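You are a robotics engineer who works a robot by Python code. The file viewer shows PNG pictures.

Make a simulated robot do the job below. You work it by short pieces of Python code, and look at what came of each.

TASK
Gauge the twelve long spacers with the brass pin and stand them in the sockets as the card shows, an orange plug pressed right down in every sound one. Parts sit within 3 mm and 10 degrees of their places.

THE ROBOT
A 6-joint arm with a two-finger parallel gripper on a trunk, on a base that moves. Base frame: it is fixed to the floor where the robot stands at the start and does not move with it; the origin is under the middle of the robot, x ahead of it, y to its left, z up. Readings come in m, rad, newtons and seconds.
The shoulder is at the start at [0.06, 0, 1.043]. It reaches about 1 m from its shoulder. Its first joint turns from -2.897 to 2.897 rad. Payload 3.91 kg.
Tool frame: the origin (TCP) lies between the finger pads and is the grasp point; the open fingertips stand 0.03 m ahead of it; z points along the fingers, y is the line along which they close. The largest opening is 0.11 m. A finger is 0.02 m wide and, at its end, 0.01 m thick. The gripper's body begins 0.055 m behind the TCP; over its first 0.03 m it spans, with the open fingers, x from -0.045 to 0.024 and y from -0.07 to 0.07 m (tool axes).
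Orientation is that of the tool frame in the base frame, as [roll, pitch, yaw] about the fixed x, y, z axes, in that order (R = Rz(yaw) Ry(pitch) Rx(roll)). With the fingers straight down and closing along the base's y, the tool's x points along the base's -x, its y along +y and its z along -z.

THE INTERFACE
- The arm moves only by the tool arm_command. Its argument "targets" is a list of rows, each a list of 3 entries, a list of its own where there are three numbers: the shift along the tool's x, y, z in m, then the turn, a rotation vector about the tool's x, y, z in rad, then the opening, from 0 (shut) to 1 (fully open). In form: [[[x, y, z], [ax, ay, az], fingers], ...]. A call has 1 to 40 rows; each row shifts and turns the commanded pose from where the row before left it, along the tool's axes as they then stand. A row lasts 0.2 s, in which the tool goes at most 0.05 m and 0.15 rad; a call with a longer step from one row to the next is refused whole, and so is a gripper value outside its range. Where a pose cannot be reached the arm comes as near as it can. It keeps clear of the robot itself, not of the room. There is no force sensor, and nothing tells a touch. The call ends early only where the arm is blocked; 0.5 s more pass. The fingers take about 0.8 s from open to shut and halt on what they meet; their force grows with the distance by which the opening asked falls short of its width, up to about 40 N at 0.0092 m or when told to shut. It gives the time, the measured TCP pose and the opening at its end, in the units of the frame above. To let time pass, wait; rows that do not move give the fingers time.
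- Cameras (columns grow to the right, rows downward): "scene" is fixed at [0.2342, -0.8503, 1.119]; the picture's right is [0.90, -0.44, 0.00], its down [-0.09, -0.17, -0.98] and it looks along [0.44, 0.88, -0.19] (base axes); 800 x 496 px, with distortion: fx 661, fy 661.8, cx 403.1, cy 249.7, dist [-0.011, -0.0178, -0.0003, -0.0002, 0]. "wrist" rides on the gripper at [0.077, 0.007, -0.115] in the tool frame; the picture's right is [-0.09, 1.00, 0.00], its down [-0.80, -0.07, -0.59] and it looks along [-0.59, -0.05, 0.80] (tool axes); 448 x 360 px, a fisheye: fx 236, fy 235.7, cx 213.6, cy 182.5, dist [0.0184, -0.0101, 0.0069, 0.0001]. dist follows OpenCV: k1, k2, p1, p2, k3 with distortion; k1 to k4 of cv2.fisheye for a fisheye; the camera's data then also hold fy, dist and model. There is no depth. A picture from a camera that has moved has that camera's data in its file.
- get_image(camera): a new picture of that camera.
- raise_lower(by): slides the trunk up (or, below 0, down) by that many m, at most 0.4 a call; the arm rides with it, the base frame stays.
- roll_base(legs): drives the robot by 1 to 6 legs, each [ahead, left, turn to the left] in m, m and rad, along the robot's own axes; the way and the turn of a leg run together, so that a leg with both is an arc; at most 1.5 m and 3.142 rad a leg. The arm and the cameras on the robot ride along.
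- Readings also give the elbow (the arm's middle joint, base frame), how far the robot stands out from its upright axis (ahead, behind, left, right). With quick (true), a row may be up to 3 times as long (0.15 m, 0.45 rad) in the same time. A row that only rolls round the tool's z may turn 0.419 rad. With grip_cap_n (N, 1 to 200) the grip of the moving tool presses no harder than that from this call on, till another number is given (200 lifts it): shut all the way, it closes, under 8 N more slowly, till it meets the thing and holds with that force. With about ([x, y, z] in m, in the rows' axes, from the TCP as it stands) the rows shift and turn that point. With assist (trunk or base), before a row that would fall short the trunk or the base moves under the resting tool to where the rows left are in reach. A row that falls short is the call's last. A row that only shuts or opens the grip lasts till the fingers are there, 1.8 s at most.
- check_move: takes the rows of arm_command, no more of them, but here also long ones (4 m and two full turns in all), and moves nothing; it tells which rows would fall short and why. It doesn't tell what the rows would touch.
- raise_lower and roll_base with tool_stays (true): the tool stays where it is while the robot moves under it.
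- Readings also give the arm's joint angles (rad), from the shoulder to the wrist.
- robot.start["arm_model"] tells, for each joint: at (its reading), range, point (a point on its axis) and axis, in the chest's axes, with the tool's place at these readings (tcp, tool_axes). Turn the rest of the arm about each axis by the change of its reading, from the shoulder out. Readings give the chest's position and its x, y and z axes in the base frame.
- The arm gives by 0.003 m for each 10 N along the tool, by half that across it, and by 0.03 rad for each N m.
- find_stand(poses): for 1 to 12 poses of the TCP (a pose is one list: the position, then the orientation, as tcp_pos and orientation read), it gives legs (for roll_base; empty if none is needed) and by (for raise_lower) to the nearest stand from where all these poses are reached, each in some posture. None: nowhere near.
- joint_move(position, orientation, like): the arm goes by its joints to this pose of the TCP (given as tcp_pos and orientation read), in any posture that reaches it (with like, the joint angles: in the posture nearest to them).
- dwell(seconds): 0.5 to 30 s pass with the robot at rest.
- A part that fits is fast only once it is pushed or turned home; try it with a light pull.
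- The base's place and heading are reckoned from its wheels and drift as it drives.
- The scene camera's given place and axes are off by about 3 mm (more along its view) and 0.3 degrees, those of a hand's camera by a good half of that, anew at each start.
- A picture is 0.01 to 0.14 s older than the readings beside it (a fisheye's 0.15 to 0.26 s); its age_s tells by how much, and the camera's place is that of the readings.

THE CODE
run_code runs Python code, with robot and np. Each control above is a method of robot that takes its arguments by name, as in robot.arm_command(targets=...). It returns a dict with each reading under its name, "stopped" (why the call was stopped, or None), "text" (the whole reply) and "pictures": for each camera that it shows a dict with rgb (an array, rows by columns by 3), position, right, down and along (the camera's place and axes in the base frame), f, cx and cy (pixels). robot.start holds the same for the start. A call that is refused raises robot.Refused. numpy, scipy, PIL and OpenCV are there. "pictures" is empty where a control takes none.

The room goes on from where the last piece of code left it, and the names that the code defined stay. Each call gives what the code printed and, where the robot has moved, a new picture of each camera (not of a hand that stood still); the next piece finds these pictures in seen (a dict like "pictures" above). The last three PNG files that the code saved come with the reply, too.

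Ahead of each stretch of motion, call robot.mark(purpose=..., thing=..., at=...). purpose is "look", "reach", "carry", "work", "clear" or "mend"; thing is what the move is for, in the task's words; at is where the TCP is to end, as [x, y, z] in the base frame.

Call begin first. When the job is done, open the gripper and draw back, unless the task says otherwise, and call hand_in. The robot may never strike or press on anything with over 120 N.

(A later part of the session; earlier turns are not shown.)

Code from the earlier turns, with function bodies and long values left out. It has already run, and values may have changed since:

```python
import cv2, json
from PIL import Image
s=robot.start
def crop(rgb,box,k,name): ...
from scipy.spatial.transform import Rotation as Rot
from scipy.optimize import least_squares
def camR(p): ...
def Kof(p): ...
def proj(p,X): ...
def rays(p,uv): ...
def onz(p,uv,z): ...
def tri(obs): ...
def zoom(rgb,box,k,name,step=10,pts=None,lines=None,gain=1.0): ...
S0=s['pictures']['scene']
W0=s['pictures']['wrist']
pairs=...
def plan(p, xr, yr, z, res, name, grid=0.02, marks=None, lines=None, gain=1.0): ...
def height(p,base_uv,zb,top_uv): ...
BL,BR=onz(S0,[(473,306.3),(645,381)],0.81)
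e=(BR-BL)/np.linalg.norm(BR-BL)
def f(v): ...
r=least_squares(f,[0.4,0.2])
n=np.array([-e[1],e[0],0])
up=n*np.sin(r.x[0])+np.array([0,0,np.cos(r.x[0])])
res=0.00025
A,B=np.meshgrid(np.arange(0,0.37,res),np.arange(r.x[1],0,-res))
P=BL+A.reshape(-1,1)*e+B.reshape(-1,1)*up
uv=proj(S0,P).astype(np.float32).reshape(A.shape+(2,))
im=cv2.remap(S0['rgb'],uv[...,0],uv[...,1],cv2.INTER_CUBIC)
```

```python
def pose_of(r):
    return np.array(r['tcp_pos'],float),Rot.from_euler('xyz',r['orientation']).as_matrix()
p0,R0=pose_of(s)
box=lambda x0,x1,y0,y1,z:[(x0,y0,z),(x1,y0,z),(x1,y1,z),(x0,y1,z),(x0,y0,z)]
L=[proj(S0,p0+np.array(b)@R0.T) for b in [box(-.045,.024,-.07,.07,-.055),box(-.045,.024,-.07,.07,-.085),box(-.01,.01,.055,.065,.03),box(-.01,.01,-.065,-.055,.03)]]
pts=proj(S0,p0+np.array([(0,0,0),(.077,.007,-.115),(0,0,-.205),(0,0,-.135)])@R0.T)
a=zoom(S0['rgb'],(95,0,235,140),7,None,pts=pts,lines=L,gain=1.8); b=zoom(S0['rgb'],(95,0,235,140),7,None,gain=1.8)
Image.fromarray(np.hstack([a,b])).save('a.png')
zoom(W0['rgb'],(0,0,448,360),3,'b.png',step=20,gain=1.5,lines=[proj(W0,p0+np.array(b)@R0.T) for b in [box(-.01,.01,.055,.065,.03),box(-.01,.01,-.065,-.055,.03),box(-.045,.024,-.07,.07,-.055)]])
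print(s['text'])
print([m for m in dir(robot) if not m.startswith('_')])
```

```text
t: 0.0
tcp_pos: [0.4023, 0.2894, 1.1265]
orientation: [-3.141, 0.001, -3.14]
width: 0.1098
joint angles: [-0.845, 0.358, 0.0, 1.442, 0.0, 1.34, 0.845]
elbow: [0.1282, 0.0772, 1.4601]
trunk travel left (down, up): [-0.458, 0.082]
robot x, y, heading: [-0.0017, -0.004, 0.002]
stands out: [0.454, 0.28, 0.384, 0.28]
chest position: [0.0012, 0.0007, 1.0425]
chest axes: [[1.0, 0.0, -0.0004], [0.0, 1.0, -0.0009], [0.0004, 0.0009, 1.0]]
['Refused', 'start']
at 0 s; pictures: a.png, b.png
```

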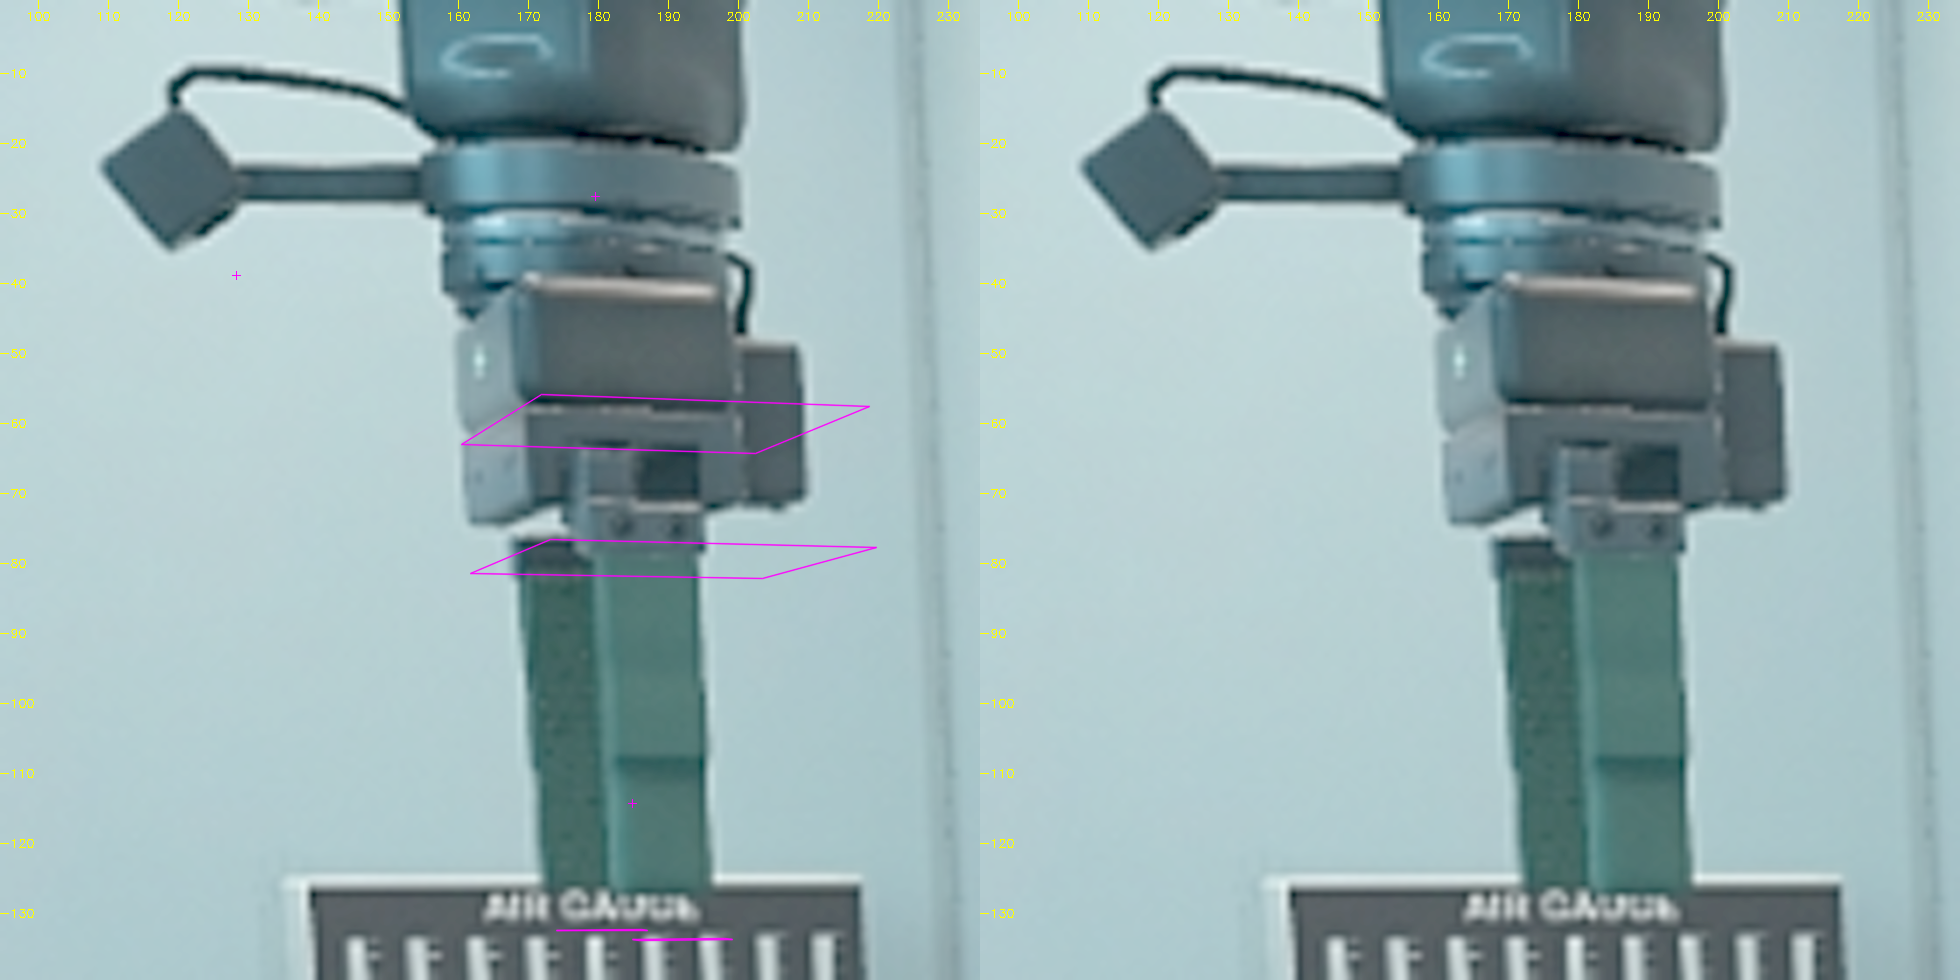

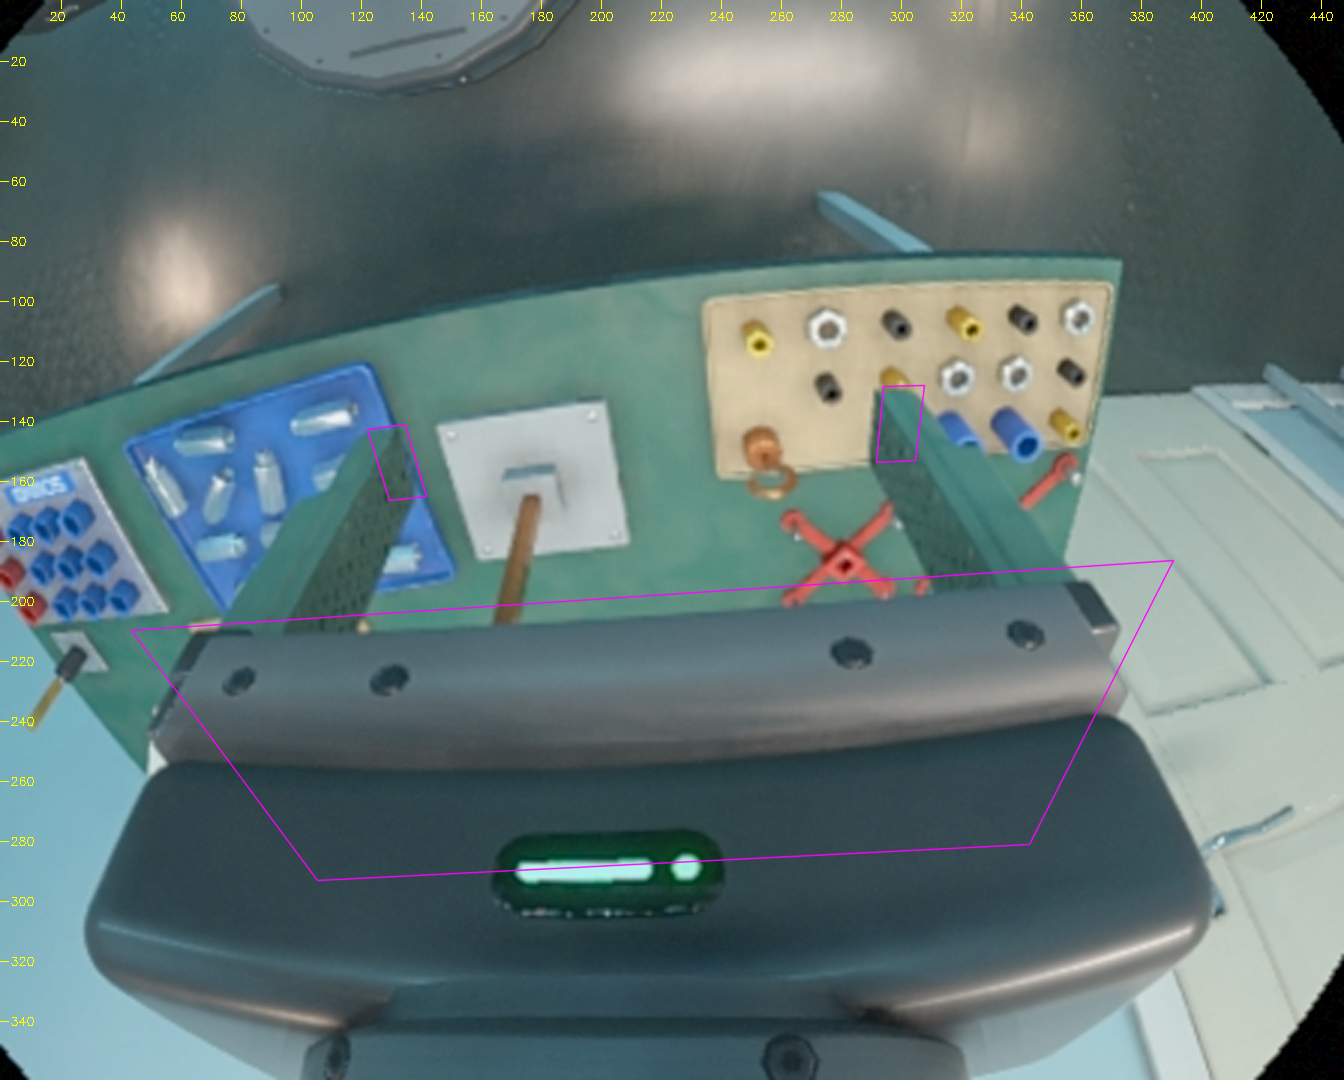

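```python
AM=s['arm_model']; q_at=np.array(AM['at']); AX=np.array(AM['axis'],float); PT=np.array(AM['point'],float); RNG=np.array(AM['range'])
for i in range(7):
    if np.linalg.norm(AX[i])>0: AX[i]/=np.linalg.norm(AX[i])
TA=np.array(AM['tool_axes']).T; U,_,Vt=np.linalg.svd(TA); TA=U@Vt
CH=np.array(s['chest position']); CA=np.array(s['chest axes']).T
def rodr(a,t):
    K=np.array([[0,-a[2],a[1]],[a[2],0,-a[0]],[-a[1],a[0],0]]); return np.eye(3)+np.sin(t)*K+(1-np.cos(t))*K@K
JI=[0,1,3,4,5,6]
def fk(q,ch=None,full=False):
    ch=CH if ch is None else ch
    R=CA.copy(); t=np.array(ch,float); pts=[];axs=[]
    for i in JI:
        pts.append(R@PT[i]+t); axs.append(R@AX[i])
        Ri=rodr(AX[i],q[i]-q_at[i]); t=t+R@(PT[i]-Ri@PT[i]); R=R@Ri
    p=R@np.array(AM['tcp'])+t; Rt=R@TA
    if full: return p,Rt,np.array(pts),np.array(axs)
    return p,Rt
def jac(q,ch=None):
    p,R,pts,axs=fk(q,ch,True); return p,R,np.vstack([np.cross(axs,p-pts).T,axs.T])
def ik(p,R,q0,ch=None,it=60):
    q=np.array(q0,float)
    for _ in range(it):
        pp,RR,J=jac(q,ch); e=np.r_[p-pp,Rot.from_matrix(R@RR.T).as_rotvec()]
        if np.linalg.norm(e)<1e-5: return q,True
        d=J.T@np.linalg.solve(J@J.T+1e-5*np.eye(6),e); m=np.abs(d).max()
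        if m>0.3:d*=0.3/m
        q[JI]+=d
    return q,False
def inlim(q,m=0.0): return bool(np.all((q[JI]>RNG[JI,0]+m)&(q[JI]<RNG[JI,1]-m)))
def allik(p,R,ch=None,n=40):
    rng=np.random.default_rng(0); out=[]
    for k in range(n):
        q0=np.array([rng.uniform(-.8,.8),rng.uniform(0,1.2),0,rng.uniform(.5,2.2),rng.uniform(-3,3),rng.uniform(-2,2),rng.uniform(-3,3)])
        q,ok=ik(p,R,q0,ch); q=(q+np.pi)%(2*np.pi)-np.pi
        if ok and inlim(q) and not any(np.abs(q-o).max()<0.02 for o in out): out.append(q)
    return out
Z=np.array([0,0,1.]); D=np.deg2rad
def hv(deg): return np.array([np.cos(D(deg)),np.sin(D(deg)),0])
def Rpick(yaw,al,sg=-1):
    # sg=-1: camera beneath at the pick (on top at the socket)
    a=hv(yaw); z=-Z*np.cos(D(al))+a*np.sin(D(al)); x=sg*(a*np.cos(D(al))+Z*np.sin(D(al)))
    return np.stack([x,np.cross(z,x),z],1)
def Rplace(h,al,sg=-1):
    H=hv(h); z=-Z*np.sin(D(al))+H*np.cos(D(al)); x=-sg*(Z*np.cos(D(al))+H*np.sin(D(al)))
    return np.stack([x,np.cross(z,x),z],1)
q0=np.array(s['joint angles']); print(fk(q0))
SP0={1:(.51,.08,-85),2:(.51,-.04,-92),3:(.55,-.105,-172),4:(.56,-.055,-33),5:(.555,0,160),6:(.55,.075,97),7:(.595,.08,85),8:(.605,.005,92),9:(.612,-.075,94),10:(.638,.09,-91),11:(.64,.01,48),12:(.65,-.055,-48)}
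for k,(x,y,yaw) in SP0.items():
    R=Rpick(yaw,30); p=np.array([x,y,.822])-hv(yaw)*.01-R[:,2]*.02
    print(k,yaw,[np.round(q[JI],2).tolist() for q in allik(p,R)])
for h in (-88,-28,32,92,152,-148):
  for xy in ((.56,-.22),(.655,-.38)):
    R=Rplace(h,30); p=np.array([*xy,.856])-R[:,2]*.02
    print('place',h,xy,[np.round(q[JI],2).tolist() for q in allik(p,R)])
```

```text
(array([0.4038, 0.2882, 1.1274]), array([[-1.    , -0.    ,  0.0012],
       [ 0.    ,  1.    ,  0.0012],
       [-0.0012,  0.0012, -1.    ]]))
1 -85 [[-0.54, 0.94, 1.7, -0.64, 0.86, 2.53], [-0.32, 0.91, 1.51, 2.51, -0.96, -0.9]]
2 -92 [[-0.28, 0.91, 1.79, -0.75, 0.77, 2.52], [-0.07, 0.89, 1.57, 2.44, -0.88, -0.96]]
3 -172 []
4 -33 [[0.07, 0.86, 2.0, -2.2, 0.31, 2.68], [0.05, 0.82, 1.72, 2.07, -0.29, -1.62]]
5 160 [[-0.04, 1.09, 1.13, 0.19, 1.41, -2.83]]
6 97 [[-0.01, 0.94, 1.43, 0.66, 0.95, -2.12], [0.19, 0.96, 1.63, -2.46, -0.85, 0.72]]
7 85 [[0.17, 0.99, 1.58, -2.36, -0.79, 0.87], [-0.02, 0.96, 1.37, 0.7, 0.89, -1.94]]
8 92 [[0.11, 1.01, 1.26, 0.61, 1.05, -2.07], [0.31, 1.03, 1.44, -2.53, -0.96, 0.8]]
9 94 [[0.24, 1.06, 1.15, 0.54, 1.17, -2.16], [0.43, 1.08, 1.3, -2.63, -1.09, 0.75]]
10 -91 [[-0.44, 1.12, 1.21, -0.52, 1.13, 2.33], [-0.26, 1.1, 1.06, 2.6, -1.2, -1.04]]
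11 48 [[0.21, 0.96, 1.69, -1.99, -0.49, 1.05], [0.07, 0.93, 1.43, 0.79, 0.59, -1.53]]
12 -48 [[-0.12, 0.97, 1.67, -1.19, 0.46, 2.04], [0.02, 0.94, 1.41, 2.37, -0.55, -1.71]]
place -88 (0.56, -0.22) [[0.03, 1.05, 1.72, -1.42, 1.06, -0.43], [0.09, 1.01, 1.4, 1.86, -1.11, 2.32]]
place -88 (0.655, -0.38) [[0.29, 1.2, 1.28, -1.47, 0.97, -0.78], [0.34, 1.16, 0.98, 1.87, -1.01, 1.96]]
place -28 (0.56, -0.22) []
place -28 (0.655, -0.38) [[0.71, 1.05, 1.42, 2.64, 0.41, 0.35]]
place 32 (0.56, -0.22) [[0.75, 0.99, 1.49, 1.41, 1.01, 0.79], [0.76, 1.03, 1.81, -1.5, -1.0, -2.79]]
place 32 (0.655, -0.38) [[0.81, 1.21, 0.87, 1.18, 1.16, 1.2], [0.87, 1.25, 1.15, -1.85, -1.1, -2.29]]
place 92 (0.56, -0.22) [[0.62, 1.23, 0.86, 0.78, 1.77, 0.78], [0.77, 1.26, 1.05, -2.49, -1.69, -2.6]]
place 92 (0.655, -0.38) []
place 152 (0.56, -0.22) []
place 152 (0.655, -0.38) []
place -148 (0.56, -0.22) [[0.09, 1.3, 0.95, -0.57, 1.8, -0.51], [0.25, 1.27, 0.78, 2.43, -1.88, 2.41]]
place -148 (0.655, -0.38) []
at 0 s; pictures: none, as the robot has not moved
```

```python
from scipy.spatial.transform import Slerp
class G: pass
G.cp,G.cR=p0.copy(),R0.copy(); G.open=1.0; G.last=s; G.log=[]; G.pics=[]
def ease(t): return t*t*(3-2*t)
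def interp(pa,Ra,pb,Rb,t):
    return pa+(pb-pa)*t, Ra@Rot.from_rotvec(Rot.from_matrix(Ra.T@Rb).as_rotvec()*t).as_matrix()
def resample(dense,vm=0.04,wm=0.125,ramp=2.0,endslow=None):
    # dense: list of (p,R,open) ; returns rows' poses with a smooth start and stop
    d=[0]
    for a,b in zip(dense[:-1],dense[1:]):
        d.append(d[-1]+max(np.linalg.norm(b[0]-a[0])/vm,np.linalg.norm(Rot.from_matrix(a[1].T@b[1]).as_rotvec())/wm,1e-6))
    d=np.array(d); T=d[-1]; r2=ramp if endslow is None else endslow
    n=max(1,int(np.ceil(T+(ramp+r2)/2-0.5)))
    k=np.arange(n)+.5; v=np.minimum(1,np.minimum(k/max(ramp,1e-6),(n-k)/max(r2,1e-6)))
    while v.sum()<T: 
        n+=1;k=np.arange(n)+.5; v=np.minimum(1,np.minimum(k/max(ramp,1e-6),(n-k)/max(r2,1e-6)))
    ss=np.cumsum(v)/v.sum()*T; out=[]
    for x in ss:
        i=min(np.searchsorted(d,x-1e-9),len(d)-1); i=max(i,1); t=min(1,(x-d[i-1])/(d[i]-d[i-1]))
        p,R=interp(dense[i-1][0],dense[i-1][1],dense[i][0],dense[i][1],t); out.append((p,R,dense[i-1][2]+(dense[i][2]-dense[i-1][2])*t))
    return out
def line(pb,Rb=None,ob=None,n=20,frm=None):
    pa,Ra,oa=frm if frm else (G.cp,G.cR,G.open); Rb=Ra if Rb is None else Rb; ob=oa if ob is None else ob
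    return [(*interp(pa,Ra,np.array(pb,float),Rb,t),oa+(ob-oa)*t) for t in np.linspace(0,1,n+1)]
def torows(P):
    p,R=G.cp,G.cR; rows=[]
    for pp,RR,o in P:
        rows.append([(R.T@(pp-p)).tolist(),Rot.from_matrix(R.T@RR).as_rotvec().tolist(),float(np.clip(o,0,1))]); p,R=pp,RR
    return rows
def report(r):
    p,R=pose_of(r)
    print('t %.1f'%r['t'],'tcp',p,'err mm',np.round((p-G.cp)*1000,1),'rot err deg',np.round(np.rad2deg(Rot.from_matrix(R@G.cR.T).as_rotvec()),2),'w',r['width'],'q',np.round(np.array(r['joint angles'])[JI],2),'chest z',r['chest position'][2],'STOP: '+str(r['stopped']) if r['stopped'] else '')
def run(P,quiet=False,**kw):
    for i in range(0,len(P),40):
        Q=P[i:i+40]; r=robot.arm_command(targets=torows(Q),**kw); G.cp,G.cR,G.open=Q[-1][0].copy(),Q[-1][1].copy(),Q[-1][2]; G.last=r
        G.log.append((G.cp.copy(),G.cR.copy(),{k:v for k,v in r.items() if k!='pictures'}))
        if not quiet or r['stopped']: report(r)
        if r['stopped']: print(r['text']); raise RuntimeError('stopped')
    return r
def snap(cam):
    r=robot.get_image(camera=cam); p=r['pictures'][cam]; p['tcp']=pose_of(G.last); p['cmd']=(G.cp.copy(),G.cR.copy()); p['width']=G.last['width']; p['q']=G.last['joint angles']; G.pics.append(p); p['id']=len(G.pics)-1; return p
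# hand model
def boxpts(x0,x1,y0,y1,z0,z1,h=0.005):
    g=[np.linspace(a,b,max(2,int(np.ceil((b-a)/h))+1)) for a,b in((x0,x1),(y0,y1),(z0,z1))]
    P=np.stack(np.meshgrid(*g),-1).reshape(-1,3)
    m=(P[:,0]==x0)|(P[:,0]==x1)|(P[:,1]==y0)|(P[:,1]==y1)|(P[:,2]==z0)|(P[:,2]==z1); return P[m]
def cylpts(r,z0,z1): return np.array([(r*np.cos(t),r*np.sin(t),z) for t in np.linspace(0,6.28,24) for z in np.arange(z0,z1+1e-6,.01)])
BODY=np.vstack([boxpts(-.024,.024,-.07,.07,-.115,-.055,.008),boxpts(-.045,-.024,-.05,.05,-.105,-.06,.008),cylpts(.04,-.255,-.115),boxpts(.07,.11,-.01,.025,-.16,-.112,.008),boxpts(.03,.08,-.008,.016,-.145,-.13,.008)])
def fingers(w):
    F=np.vstack([boxpts(-.01,.01,0,.01,-.005,.03,.0025),boxpts(-.01,.01,0,.017,-.055,-.005,.005)])+[0,w/2,0]
    return np.vstack([F,F*[1,-1,1]])
def sd_box(P,c,hs,yaw=0):
    q=np.abs((P-c)@rodr(Z,D(yaw)))-hs; return np.linalg.norm(np.maximum(q,0),axis=1)+np.minimum(q.max(1),0)
def sd_cyl(P,c,r,h,ax=Z):
    v=P-c; t=v@ax; q=np.stack([np.linalg.norm(v-np.outer(t,ax),axis=1)-r,np.abs(t)-h],1); return np.linalg.norm(np.maximum(q,0),axis=1)+np.minimum(q.max(1),0)
ENV={'table':lambda P:sd_box(P,[.73,.05,.76],[.29,.56,.05],2),
 'post':lambda P:sd_cyl(P,np.array([.578,.198,.915]),.012,.108),
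 'pin':lambda P:sd_cyl(P,np.array([.733,-.378,.865]),.012,.057),
 'card':lambda P:sd_box((P-[.8715,-.124,.897])@rodr(Z,D(1.8))@rodr(np.array([0,1.,0]),D(30)),[0,0,0],[.004,.186,.101]),
 'sockets':lambda P:sd_box(P,[.607,-.30,.824],[.065,.096,.0145],1.8)}
def clear(P,env=None,extra=None):
    env=env or ENV; best={}
    for i,(p,R,o) in enumerate(P):
        for nm,pts in (('body',BODY),('fing',fingers(o*.11)))+((('held',extra),) if extra is not None else ()):
            W=p+pts@R.T
            for k,f in env.items():
                d=f(W).min()
                if (k,nm) not in best or d<best[(k,nm)][0]: best[(k,nm)]=(d,i)
    return {f'{k}/{nm}':(round(d*1000,1),i) for (k,nm),(d,i) in sorted(best.items(),key=lambda e:e[1][0]) if d<.03}
P=resample(line([.585,.0,.99],Rpick(15,0),0.6))
print(len(P),clear(P))
r=robot.check_move(targets=torows(P)); print(r)
```

```text
12 {}
{'stopped': None, 'text': 'every row is in reach', 'every row is in reach': '', 'pictures': {}}
at 0 s; pictures: scene, wrist
```

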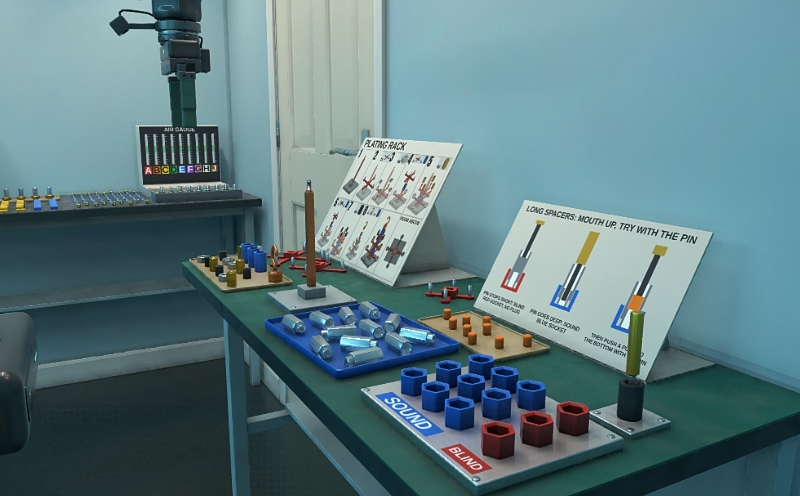

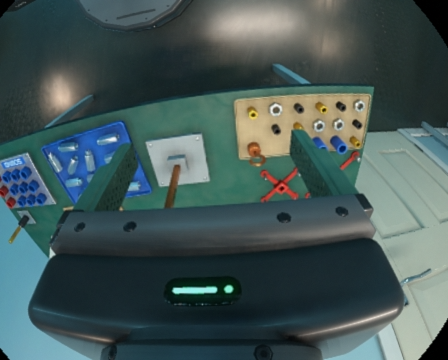

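```python
robot.mark(purpose='reach',thing='long spacer in the blue tray',at=[.60,-.01,.99])
r=run(resample(line([.60,-.01,.99],Rpick(12,0),1.0)))
print(r['text'])
W1=snap('wrist');S1=snap('scene')
print({k:v for k,v in W1.items() if k!='rgb'})
zoom(W1['rgb'],(0,0,448,220),3.5,'a.png',step=20)
```

```text
t 3.4 tcp [ 0.6006 -0.0123  0.9902] err mm [ 0.6 -2.3  0.2] rot err deg [ 0.02  0.06 -0.16] w 0.1098 q [-0.1   0.7   1.35  0.    1.1  -0.11] chest z 1.0428 
t: 3.4
tcp_pos: [0.6006, -0.0123, 0.9902]
orientation: [3.141, -0.001, -2.935]
width: 0.1098
joint angles: [-0.098, 0.698, 0.0, 1.346, 0.002, 1.101, -0.108]
elbow: [0.3007, 0.0242, 1.4042]
joints allow a turn about the tool's z of: [2.967, -2.793]
trunk travel left (down, up): [-0.458, 0.082]
robot x, y, heading: [-0.0017, -0.004, 0.002]
stands out: [0.648, 0.28, 0.28, 0.28]
chest position: [0.0017, -0.0002, 1.0428]
chest axes: [[1.0, 0.0, -0.0013], [0.0, 1.0, -0.0001], [0.0013, 0.0001, 1.0]]
{'position': array([ 0.5222, -0.0218,  1.1051]), 'right': array([-0.1184,  0.993 ,  0.0023]), 'down': array([0.8001, 0.0941, 0.5925]), 'along': array([ 0.5881,  0.0721, -0.8056]), 'f': 236.0, 'cx': 213.6, 'cy': 182.5, 'fy': 235.7, 'dist': array([ 0.0184, -0.0101,  0.0069,  0.0001]), 'model': 'fisheye', 'age_s': 0.212, 'tcp': (array([ 0.6006, -0.0123,  0.9902]), array([[-0.9787, -0.2051, -0.0011],
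       [-0.2051,  0.9787,  0.0004],
       [ 0.001 ,  0.0006, -1.    ]])), 'cmd': (array([ 0.6 , -0.01,  0.99]), array([[-0.9781, -0.2079,  0.    ],
       [-0.2079,  0.9781, -0.    ],
       [ 0.    , -0.    , -1.    ]])), 'width': 0.1098, 'q': [-0.098, 0.698, 0.0, 1.346, 0.002, 1.101, -0.108], 'id': 0}
at 3 s; pictures: scene, wrist, a.png
```

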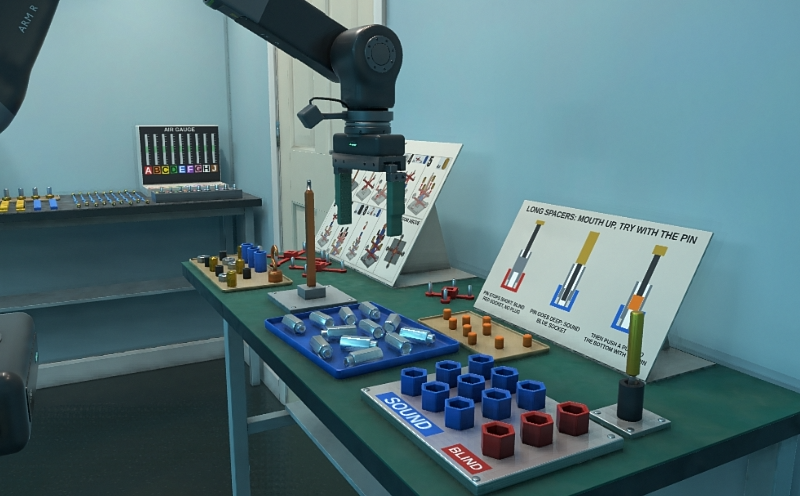

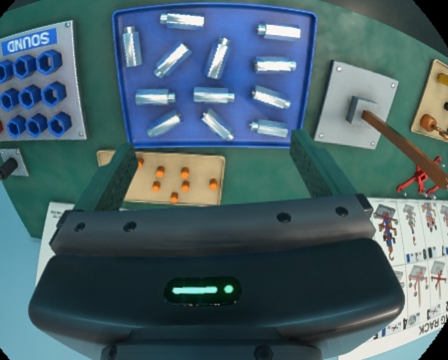

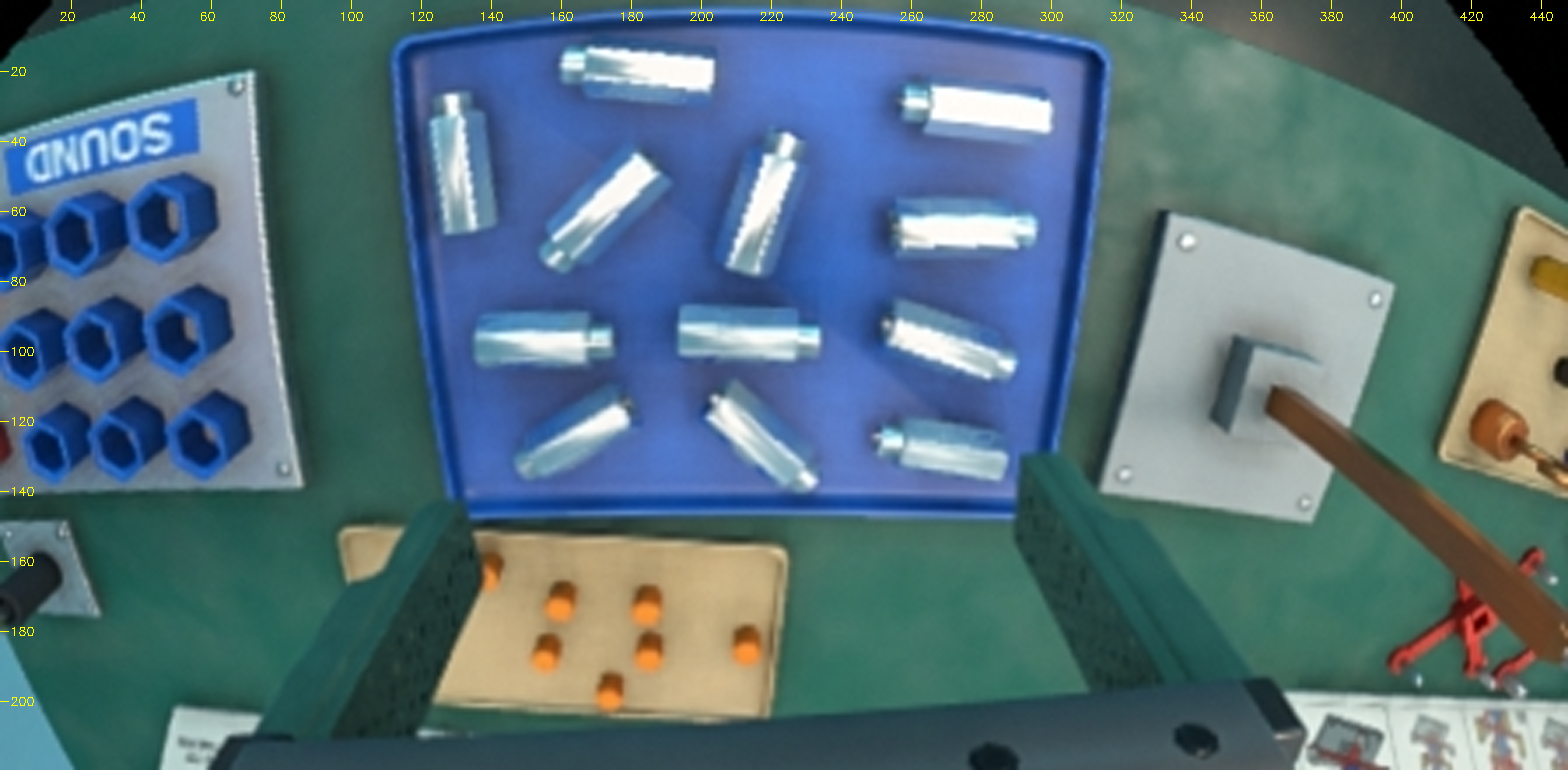

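```python
CA=np.eye(3); CH=np.array([0,0,1.0426])
for rr in (s,G.last):
    p,R=fk(np.array(rr['joint angles'])); print(p,Rot.from_matrix(R).as_euler('xyz'),rr['tcp_pos'],rr['orientation'])
for p,(tp,tR) in ((W0,(p0,R0)),(W1,W1['tcp']),(seen['wrist'],W1['tcp'])):
    print(tR.T@(p['position']-tp),(tR.T@camR(p)).T.ravel())
print(np.abs(seen['wrist']['rgb'].astype(int)-W1['rgb']).mean(), np.abs(S0['rgb'][300:].astype(int)-S1['rgb'][300:]).mean())
plan(W1,(0.46,0.70),(-0.16,0.14),0.822,0.0002,'a.png',grid=0.02)
tp,tR=W1['tcp']
L=[proj(S1,tp+np.array(b)@tR.T) for b in [box(-.045,.024,-.07,.07,-.055),box(-.01,.01,.055,.065,.03),box(-.01,.01,-.065,-.055,.03)]]
zoom(S1['rgb'],(285,20,425,250),5,'b.png',lines=L,gain=1.6,pts=proj(S1,tp+np.array([(0,0,0),(.077,.007,-.115),(0,0,-.205),(0,0,-.135)])@tR.T))
```

```text
[0.4025 0.2874 1.1279] [3.1395 0.0016 3.1416] [0.4023, 0.2894, 1.1265] [-3.141, 0.001, -3.14]
[ 0.5984 -0.013   0.9908] [ 3.1387 -0.0026 -2.9365] [0.6006, -0.0123, 0.9902] [3.141, -0.001, -2.935]
[ 0.075   0.0062 -0.1137] [-0.0886  0.9961  0.001  -0.8014 -0.0707 -0.5939 -0.5915 -0.0534  0.8045]
[ 0.0788  0.0069 -0.1148] [-0.0877  0.9961 -0.0018 -0.8018 -0.0717 -0.5933 -0.5912 -0.0506  0.805 ]
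[ 0.0788  0.0069 -0.1148] [-0.0877  0.9961 -0.0018 -0.8018 -0.0717 -0.5933 -0.5912 -0.0506  0.805 ]
2.233008845899471 1.8152083333333333
at 3 s; pictures: a.png, b.png
```

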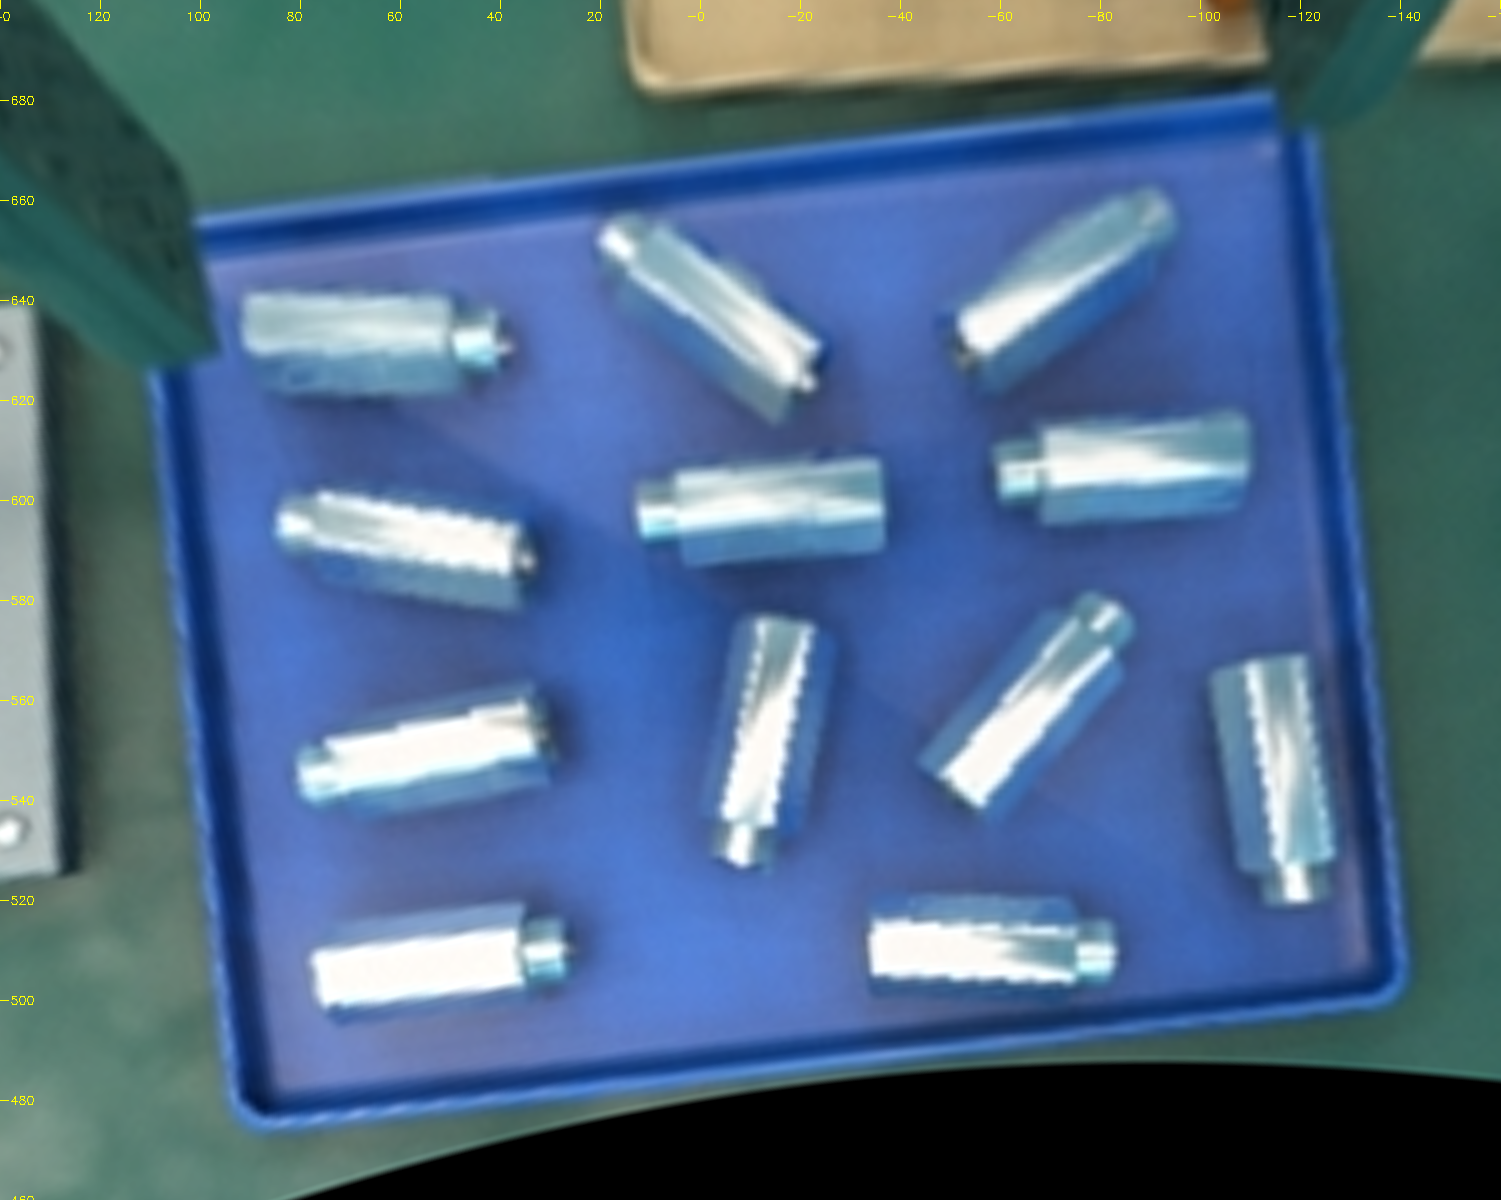

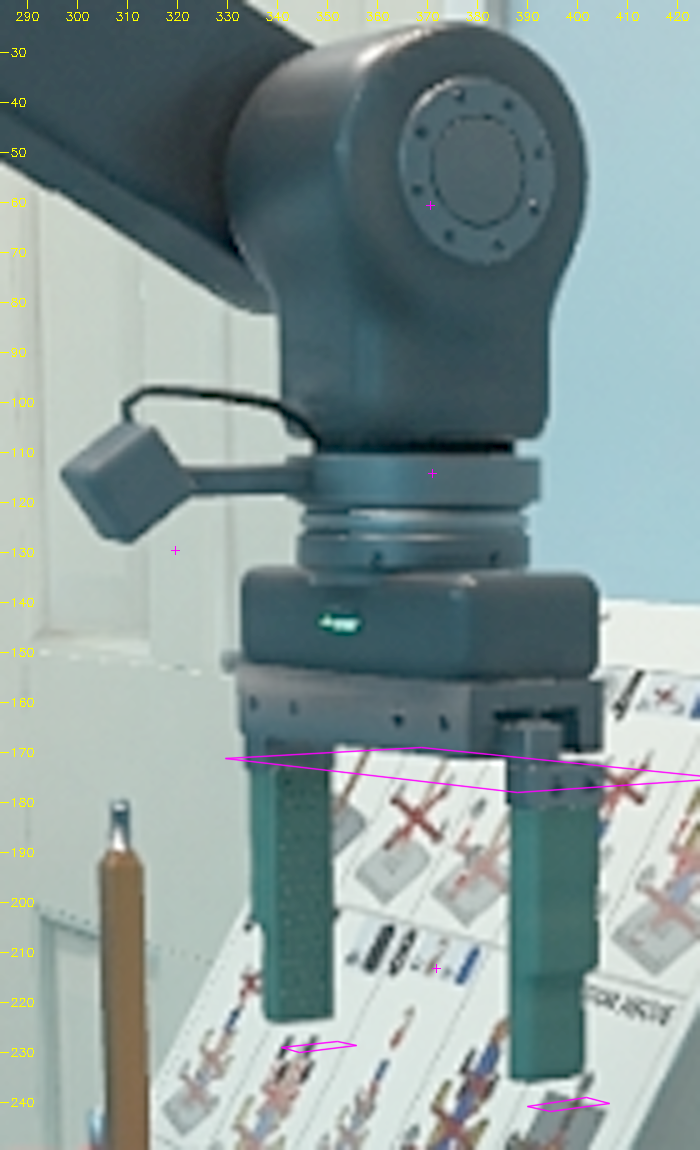

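```python
def avgsnap(cam,n=4):
    p=snap(cam); acc=p['rgb'].astype(float)
    for i in range(n-1): acc+=robot.get_image(camera=cam)['pictures'][cam]['rgb']
    p['rgb']=np.round(acc/n).astype(np.uint8); return p
W1=avgsnap('wrist');S1=avgsnap('scene')
W0['cmd']=(p0,R0);W0['tcp']=(p0,R0);W0['width']=.1098;S0['cmd']=(p0,R0);S0['width']=.1098
def tiles(items,name,r=10,k=12,cols=6,gain=1.0):
    T=[]
    for rgb,(u,v),lab in items:
        M=np.array([[k,0,-(u-r)*k],[0,k,-(v-r)*k]],float)
        im=cv2.warpAffine(rgb,M,(2*r*k,2*r*k),flags=cv2.INTER_CUBIC)
        if gain!=1: im=(255*(im/255.)**(1/gain)).astype(np.uint8)
        c=r*k
        for a,b in(((c-14,c),(c-5,c)),((c+5,c),(c+14,c)),((c,c-14),(c,c-5)),((c,c+5),(c,c+14))): cv2.line(im,a,b,(255,0,255),1)
        cv2.putText(im,'%s %.1f,%.1f'%(lab,u,v),(3,13),0,0.45,(255,255,0),1); im[-1]=0; im[:,-1]=0; T.append(im)
    while len(T)%cols: T.append(np.zeros_like(T[0]))
    Image.fromarray(np.vstack([np.hstack(T[i:i+cols]) for i in range(0,len(T),cols)])).save(name)
OBS={'sA':{'S':(274.5,292.5),'W0':(197,138),'W1':(392.5,85)},'sB':{'S':(293,307),'W0':(150,144.5),'W1':(338.5,68.5)},
'sC':{'S':(349.5,299),'W0':(162,182.5),'W1':(320.7,135)},'sD':{'S':(328,286),'W0':(204.5,177.5),'W1':(372.3,143.3)},
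'pNL':{'S':(365.5,389.5),'W0':(26,154.5),'W1':(67.3,24.3)},'pFL':{'W0':(52.5,201.5),'W1':(80.7,133.5)},
'hNL':{'S':(597,412),'W1':(17.5,151.5)},'hNR':{'S':(630,429.3),'W1':(2,152)},
'g1':{'S':(446.7,309.5),'W1':(213,185)},'g2':{'S':(452.5,318.3),'W1':(184.5,174.3)},'g3':{'S':(465.7,315.7),'W1':(185,187)},'g4':{'S':(486,316.7),'W1':(173.7,198.7)},
'g5':{'S':(466.5,325),'W1':(159.5,173)},'g6':{'S':(486.5,323.7),'W1':(155.3,187.3)}}
PIC={'S':S1,'W0':W0,'W1':W1}
tiles([(PIC[c]['rgb'],uv,k+c) for k,o in OBS.items() for c,uv in o.items()],'a.png',r=8,k=12,cols=8)
# finger tip corners
zoom(W1['rgb'],(105,125,150,180),16,'b.png',step=5,gain=1.6);zoom(W1['rgb'],(280,115,325,170),16,'c.png',step=5,gain=1.6)
```

```text
at 3 s; pictures: a.png, b.png, c.png
```

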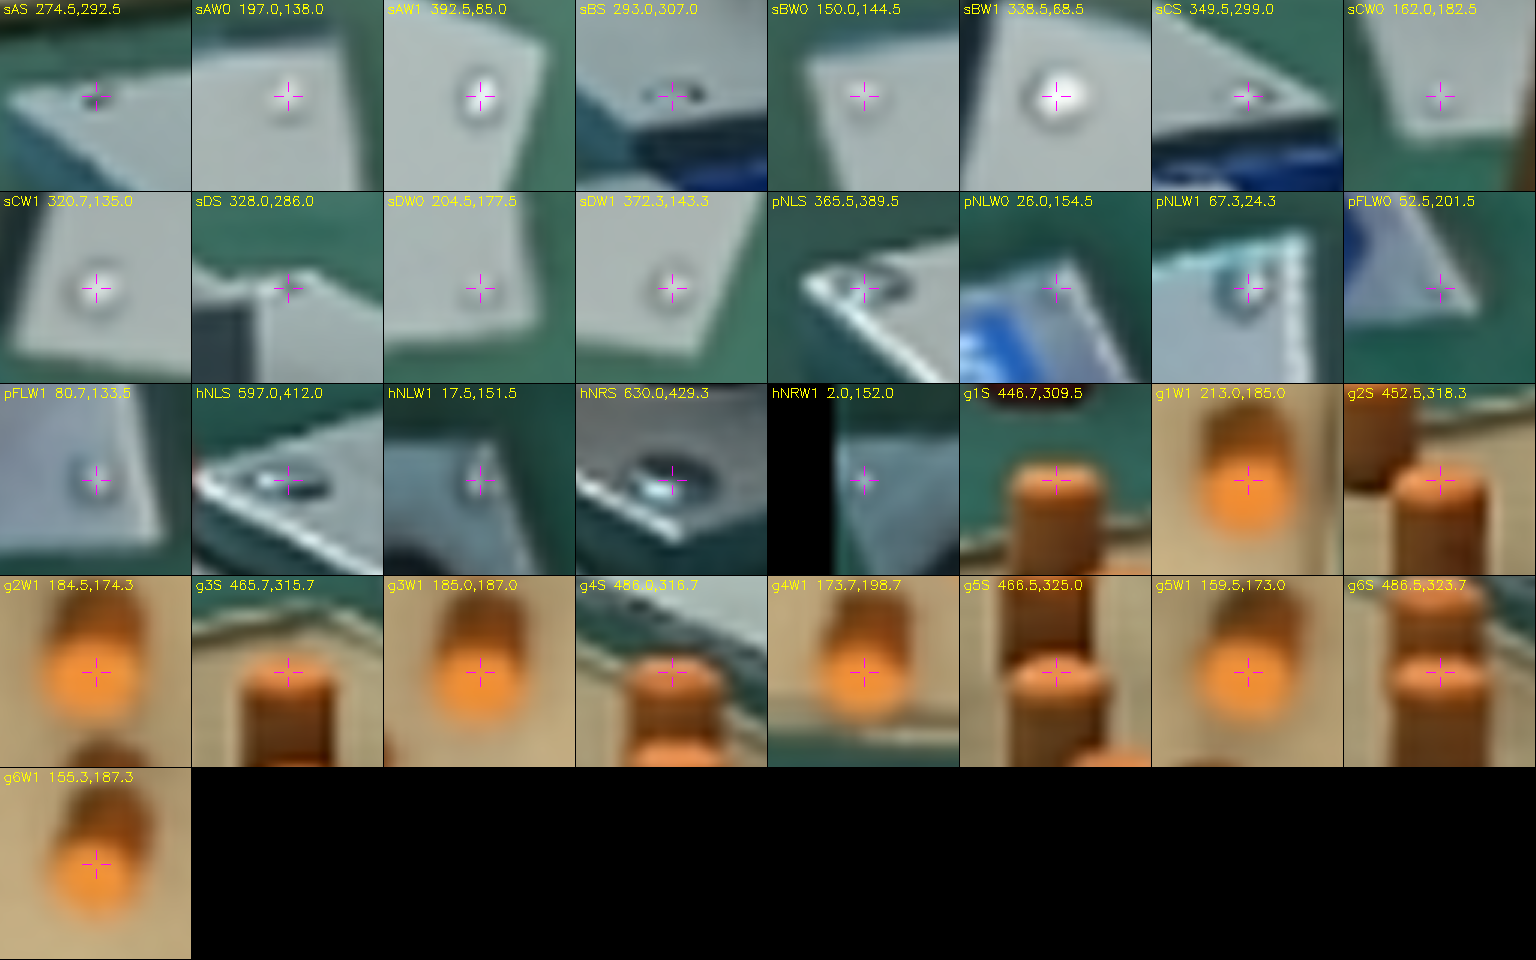

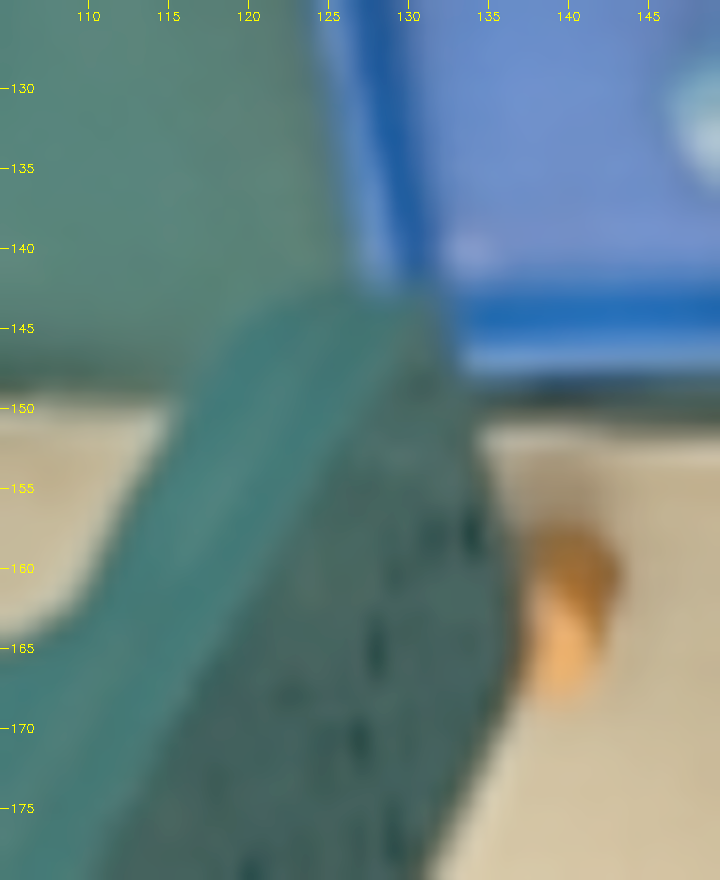

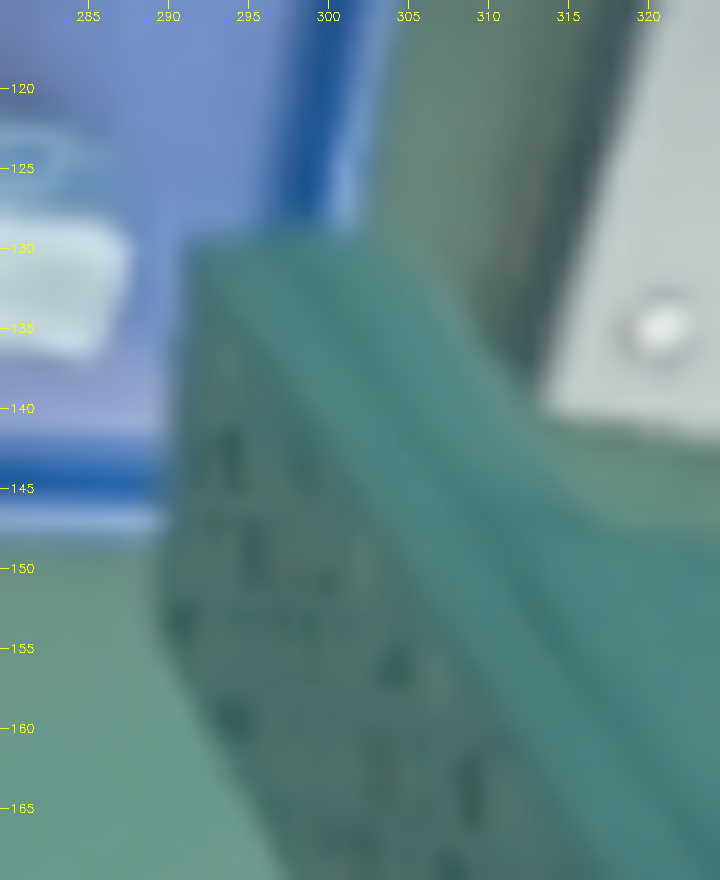

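```python
HE0p=np.array([.077,.0068,-.1147]); M=np.array([[-0.0882,0.9961,-0.0004],[-0.8016,-0.0712,-0.5936],[-0.5913,-0.052,0.8048]]).T; U,_,Vt=np.linalg.svd(M); HE0R=U@Vt
SC0p=S0['position'].copy(); SC0R=camR(S0)
G.he=np.zeros(6); G.sc=np.zeros(6)
def rv(v): return Rot.from_rotvec(v).as_matrix()
def mkcam(p,pos,R):
    q={k:p[k] for k in('f','fy','cx','cy','dist','model','rgb')}; q.update(position=pos,right=R[:,0],down=R[:,1],along=R[:,2]); return q
def toolcam(p,he=None):
    he=G.he if he is None else he; return mkcam(p,HE0p+he[:3],rv(he[3:])@HE0R)
def tpose(p,d=None):
    d=p.get('d',np.zeros(6)) if d is None else d
    return p['cmd'][0]+d[:3],rv(d[3:])@p['cmd'][1]
def cam(p,he=None,sc=None,d=None):
    if p['model']=='fisheye':
        he=G.he if he is None else he; tp,tR=tpose(p,d); return mkcam(p,tp+tR@(HE0p+he[:3]),tR@rv(he[3:])@HE0R)
    sc=G.sc if sc is None else sc; return mkcam(p,SC0p+sc[:3],rv(sc[3:])@SC0R)
OBS['pNL']['S']=(366,389.3);OBS['pNL']['W1']=(66.9,24.5);OBS['pFL']['W1']=(80.4,133.7);OBS['sA']['W1']=(392.3,85.1)
for k in range(1,7): u,v=OBS['g%d'%k]['W1']; OBS['g%d'%k]['W1']=(u-.1,v+.6)
for k in range(1,7): u,v=OBS['g%d'%k]['S']; OBS['g%d'%k]['S']=(u,v+.4)
del OBS['hNR']
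TOOLW=[((.01,-.055,.03),(131.5,142.2)),((-.01,-.055,.03),(137.8,165)),((.01,.055,.03),(291,129)),((-.01,.055,.03),(289,153.5))]
TOOLS=[('W1',(.01,.055,.03),(338,223.7)),('W1',(-.01,.055,.03),(351,223)),('W1',(.01,-.055,.03),(386.8,235.3)),('W0',(0,-.06,.03),(189.5,126.8))]
def bundle(verbose=True):
    ks=list(OBS); wp=[c for c in PIC if c!='S']
    X0=[tri([(cam(PIC[c]),uv) for c,uv in OBS[k].items()])[0] for k in ks]
    def un(v): return v[:6],v[6:12],{c:v[12+6*i:18+6*i] for i,c in enumerate(wp)},v[12+6*len(wp):].reshape(-1,3)
    def f(v):
        he,sc,ds,X=un(v); C={c:cam(PIC[c],he,sc,ds.get(c)) for c in PIC}; r=[]
        for k,x in zip(ks,X):
            for c,uv in OBS[k].items(): r.append((proj(C[c],x)[0]-uv)/.35)
        tc=toolcam(W1,he)
        for x,uv in TOOLW: r.append((proj(tc,x)[0]-uv)/1.0)
        for c,x,uv in TOOLS:
            tp,tR=tpose(PIC[c],ds[c]); r.append((proj(C['S'],tp+tR@np.array(x))[0]-uv)/.7)
        r+= [he[:3]/.0017,he[3:]/.003,sc[:3]/.004,sc[3:]/.005]
        for c in wp: r+=[ds[c][:3]/.0005,ds[c][3:]/.002]
        return np.concatenate(r)
    v0=np.r_[G.he,G.sc,np.zeros(6*len(wp)),np.ravel(X0)]
    o=least_squares(f,v0,x_scale=.001,loss='soft_l1',f_scale=2); he,sc,ds,X=un(o.x); G.he,G.sc=he.copy(),sc.copy()
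    for c in wp: PIC[c]['d']=ds[c].copy()
    G.X=dict(zip(ks,X)); sd=np.sqrt(np.diag(np.linalg.inv(o.jac.T@o.jac)))
    if verbose:
        print('rms',np.sqrt(np.mean(o.fun**2)),'he',he*1000,'sd',sd[:6]*1000,'\nsc',sc*1000)
        for c in wp: print(c,ds[c]*1000)
        for i,k in enumerate(ks): print(k,G.X[k],np.round(sd[12+6*len(wp)+3*i:][:3]*1000,1),{c:np.round(proj(cam(PIC[c]),G.X[k])[0]-uv,1).tolist() for c,uv in OBS[k].items()})
        print([np.round(proj(toolcam(W1),x)[0]-uv,1).tolist() for x,uv in TOOLW])
        print([np.round(proj(cam(S1),tpose(PIC[c])[0]+tpose(PIC[c])[1]@np.array(x))[0]-uv,1).tolist() for c,x,uv in TOOLS])
bundle()
```

```text
rms 0.6433090322491944 he [-1.0857  1.6387  0.3542  0.1519 -3.2312  0.3971] sd [0.6062 0.5654 0.687  2.2067 2.739  2.069 ] 
sc [ 6.2868 -1.1369 -3.0028 -6.8327 -0.2702  2.2784]
W0 [ 0.4156  0.0144  0.1395  0.2527 -2.1926  0.1192]
W1 [-0.5195  0.0032 -0.0947 -0.6141  0.8032  0.2689]
sA [0.5319 0.2463 0.8116] [1.  1.  1.1] {'S': [-0.2, 0.2], 'W0': [-0.1, 0.1], 'W1': [0.1, 0.1]}
sB [0.5359 0.1471 0.8118] [0.9 1.  1. ] {'S': [0.4, -0.1], 'W0': [0.2, 0.0], 'W1': [0.0, -0.4]}
sC [0.6353 0.1517 0.8119] [1.  1.  1.1] {'S': [0.2, -0.0], 'W0': [-0.0, -0.1], 'W1': [0.1, -0.1]}
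sD [0.6314 0.251  0.8112] [1.1 1.1 1.2] {'S': [-0.6, 0.1], 'W0': [0.0, 0.3], 'W1': [-0.3, 0.2]}
pNL [ 0.5132 -0.2056  0.8123] [1.  1.2 1.1] {'S': [0.2, -0.0], 'W0': [0.1, 0.1], 'W1': [0.0, -0.3]}
pFL [ 0.6725 -0.1985  0.8127] [2.5 2.9 4.1] {'W0': [-0.1, -0.1], 'W1': [0.0, 0.1]}
hNL [ 0.7169 -0.355   0.8059] [1.5 1.6 1.5] {'S': [-0.1, 0.1], 'W1': [-0.1, 0.3]}
g1 [0.7404 0.0078 0.818 ] [1.3 1.  1.3] {'S': [-0.1, 0.1], 'W1': [-0.0, 0.1]}
g2 [ 0.7251 -0.0365  0.8185] [1.2 1.  1.2] {'S': [0.0, -0.0], 'W1': [0.0, -0.1]}
g3 [ 0.749  -0.0346  0.8186] [1.3 1.  1.3] {'S': [-0.1, 0.1], 'W1': [-0.0, 0.1]}
g4 [ 0.7746 -0.0516  0.8186] [1.4 1.1 1.3] {'S': [0.1, -0.1], 'W1': [0.1, -0.2]}
g5 [ 0.7266 -0.0739  0.8189] [1.2 1.  1.2] {'S': [0.1, -0.1], 'W1': [0.1, -0.2]}
g6 [ 0.7555 -0.0814  0.8187] [1.3 1.  1.3] {'S': [-0.1, 0.1], 'W1': [-0.1, 0.2]}
[[0.6, -0.5], [1.2, 0.3], [-0.8, -0.3], [-0.9, 0.4]]
[[1.9, 0.3], [0.3, -0.3], [-1.8, -0.6], [-0.3, 0.1]]
at 3 s; pictures: none, as the robot has not moved
```

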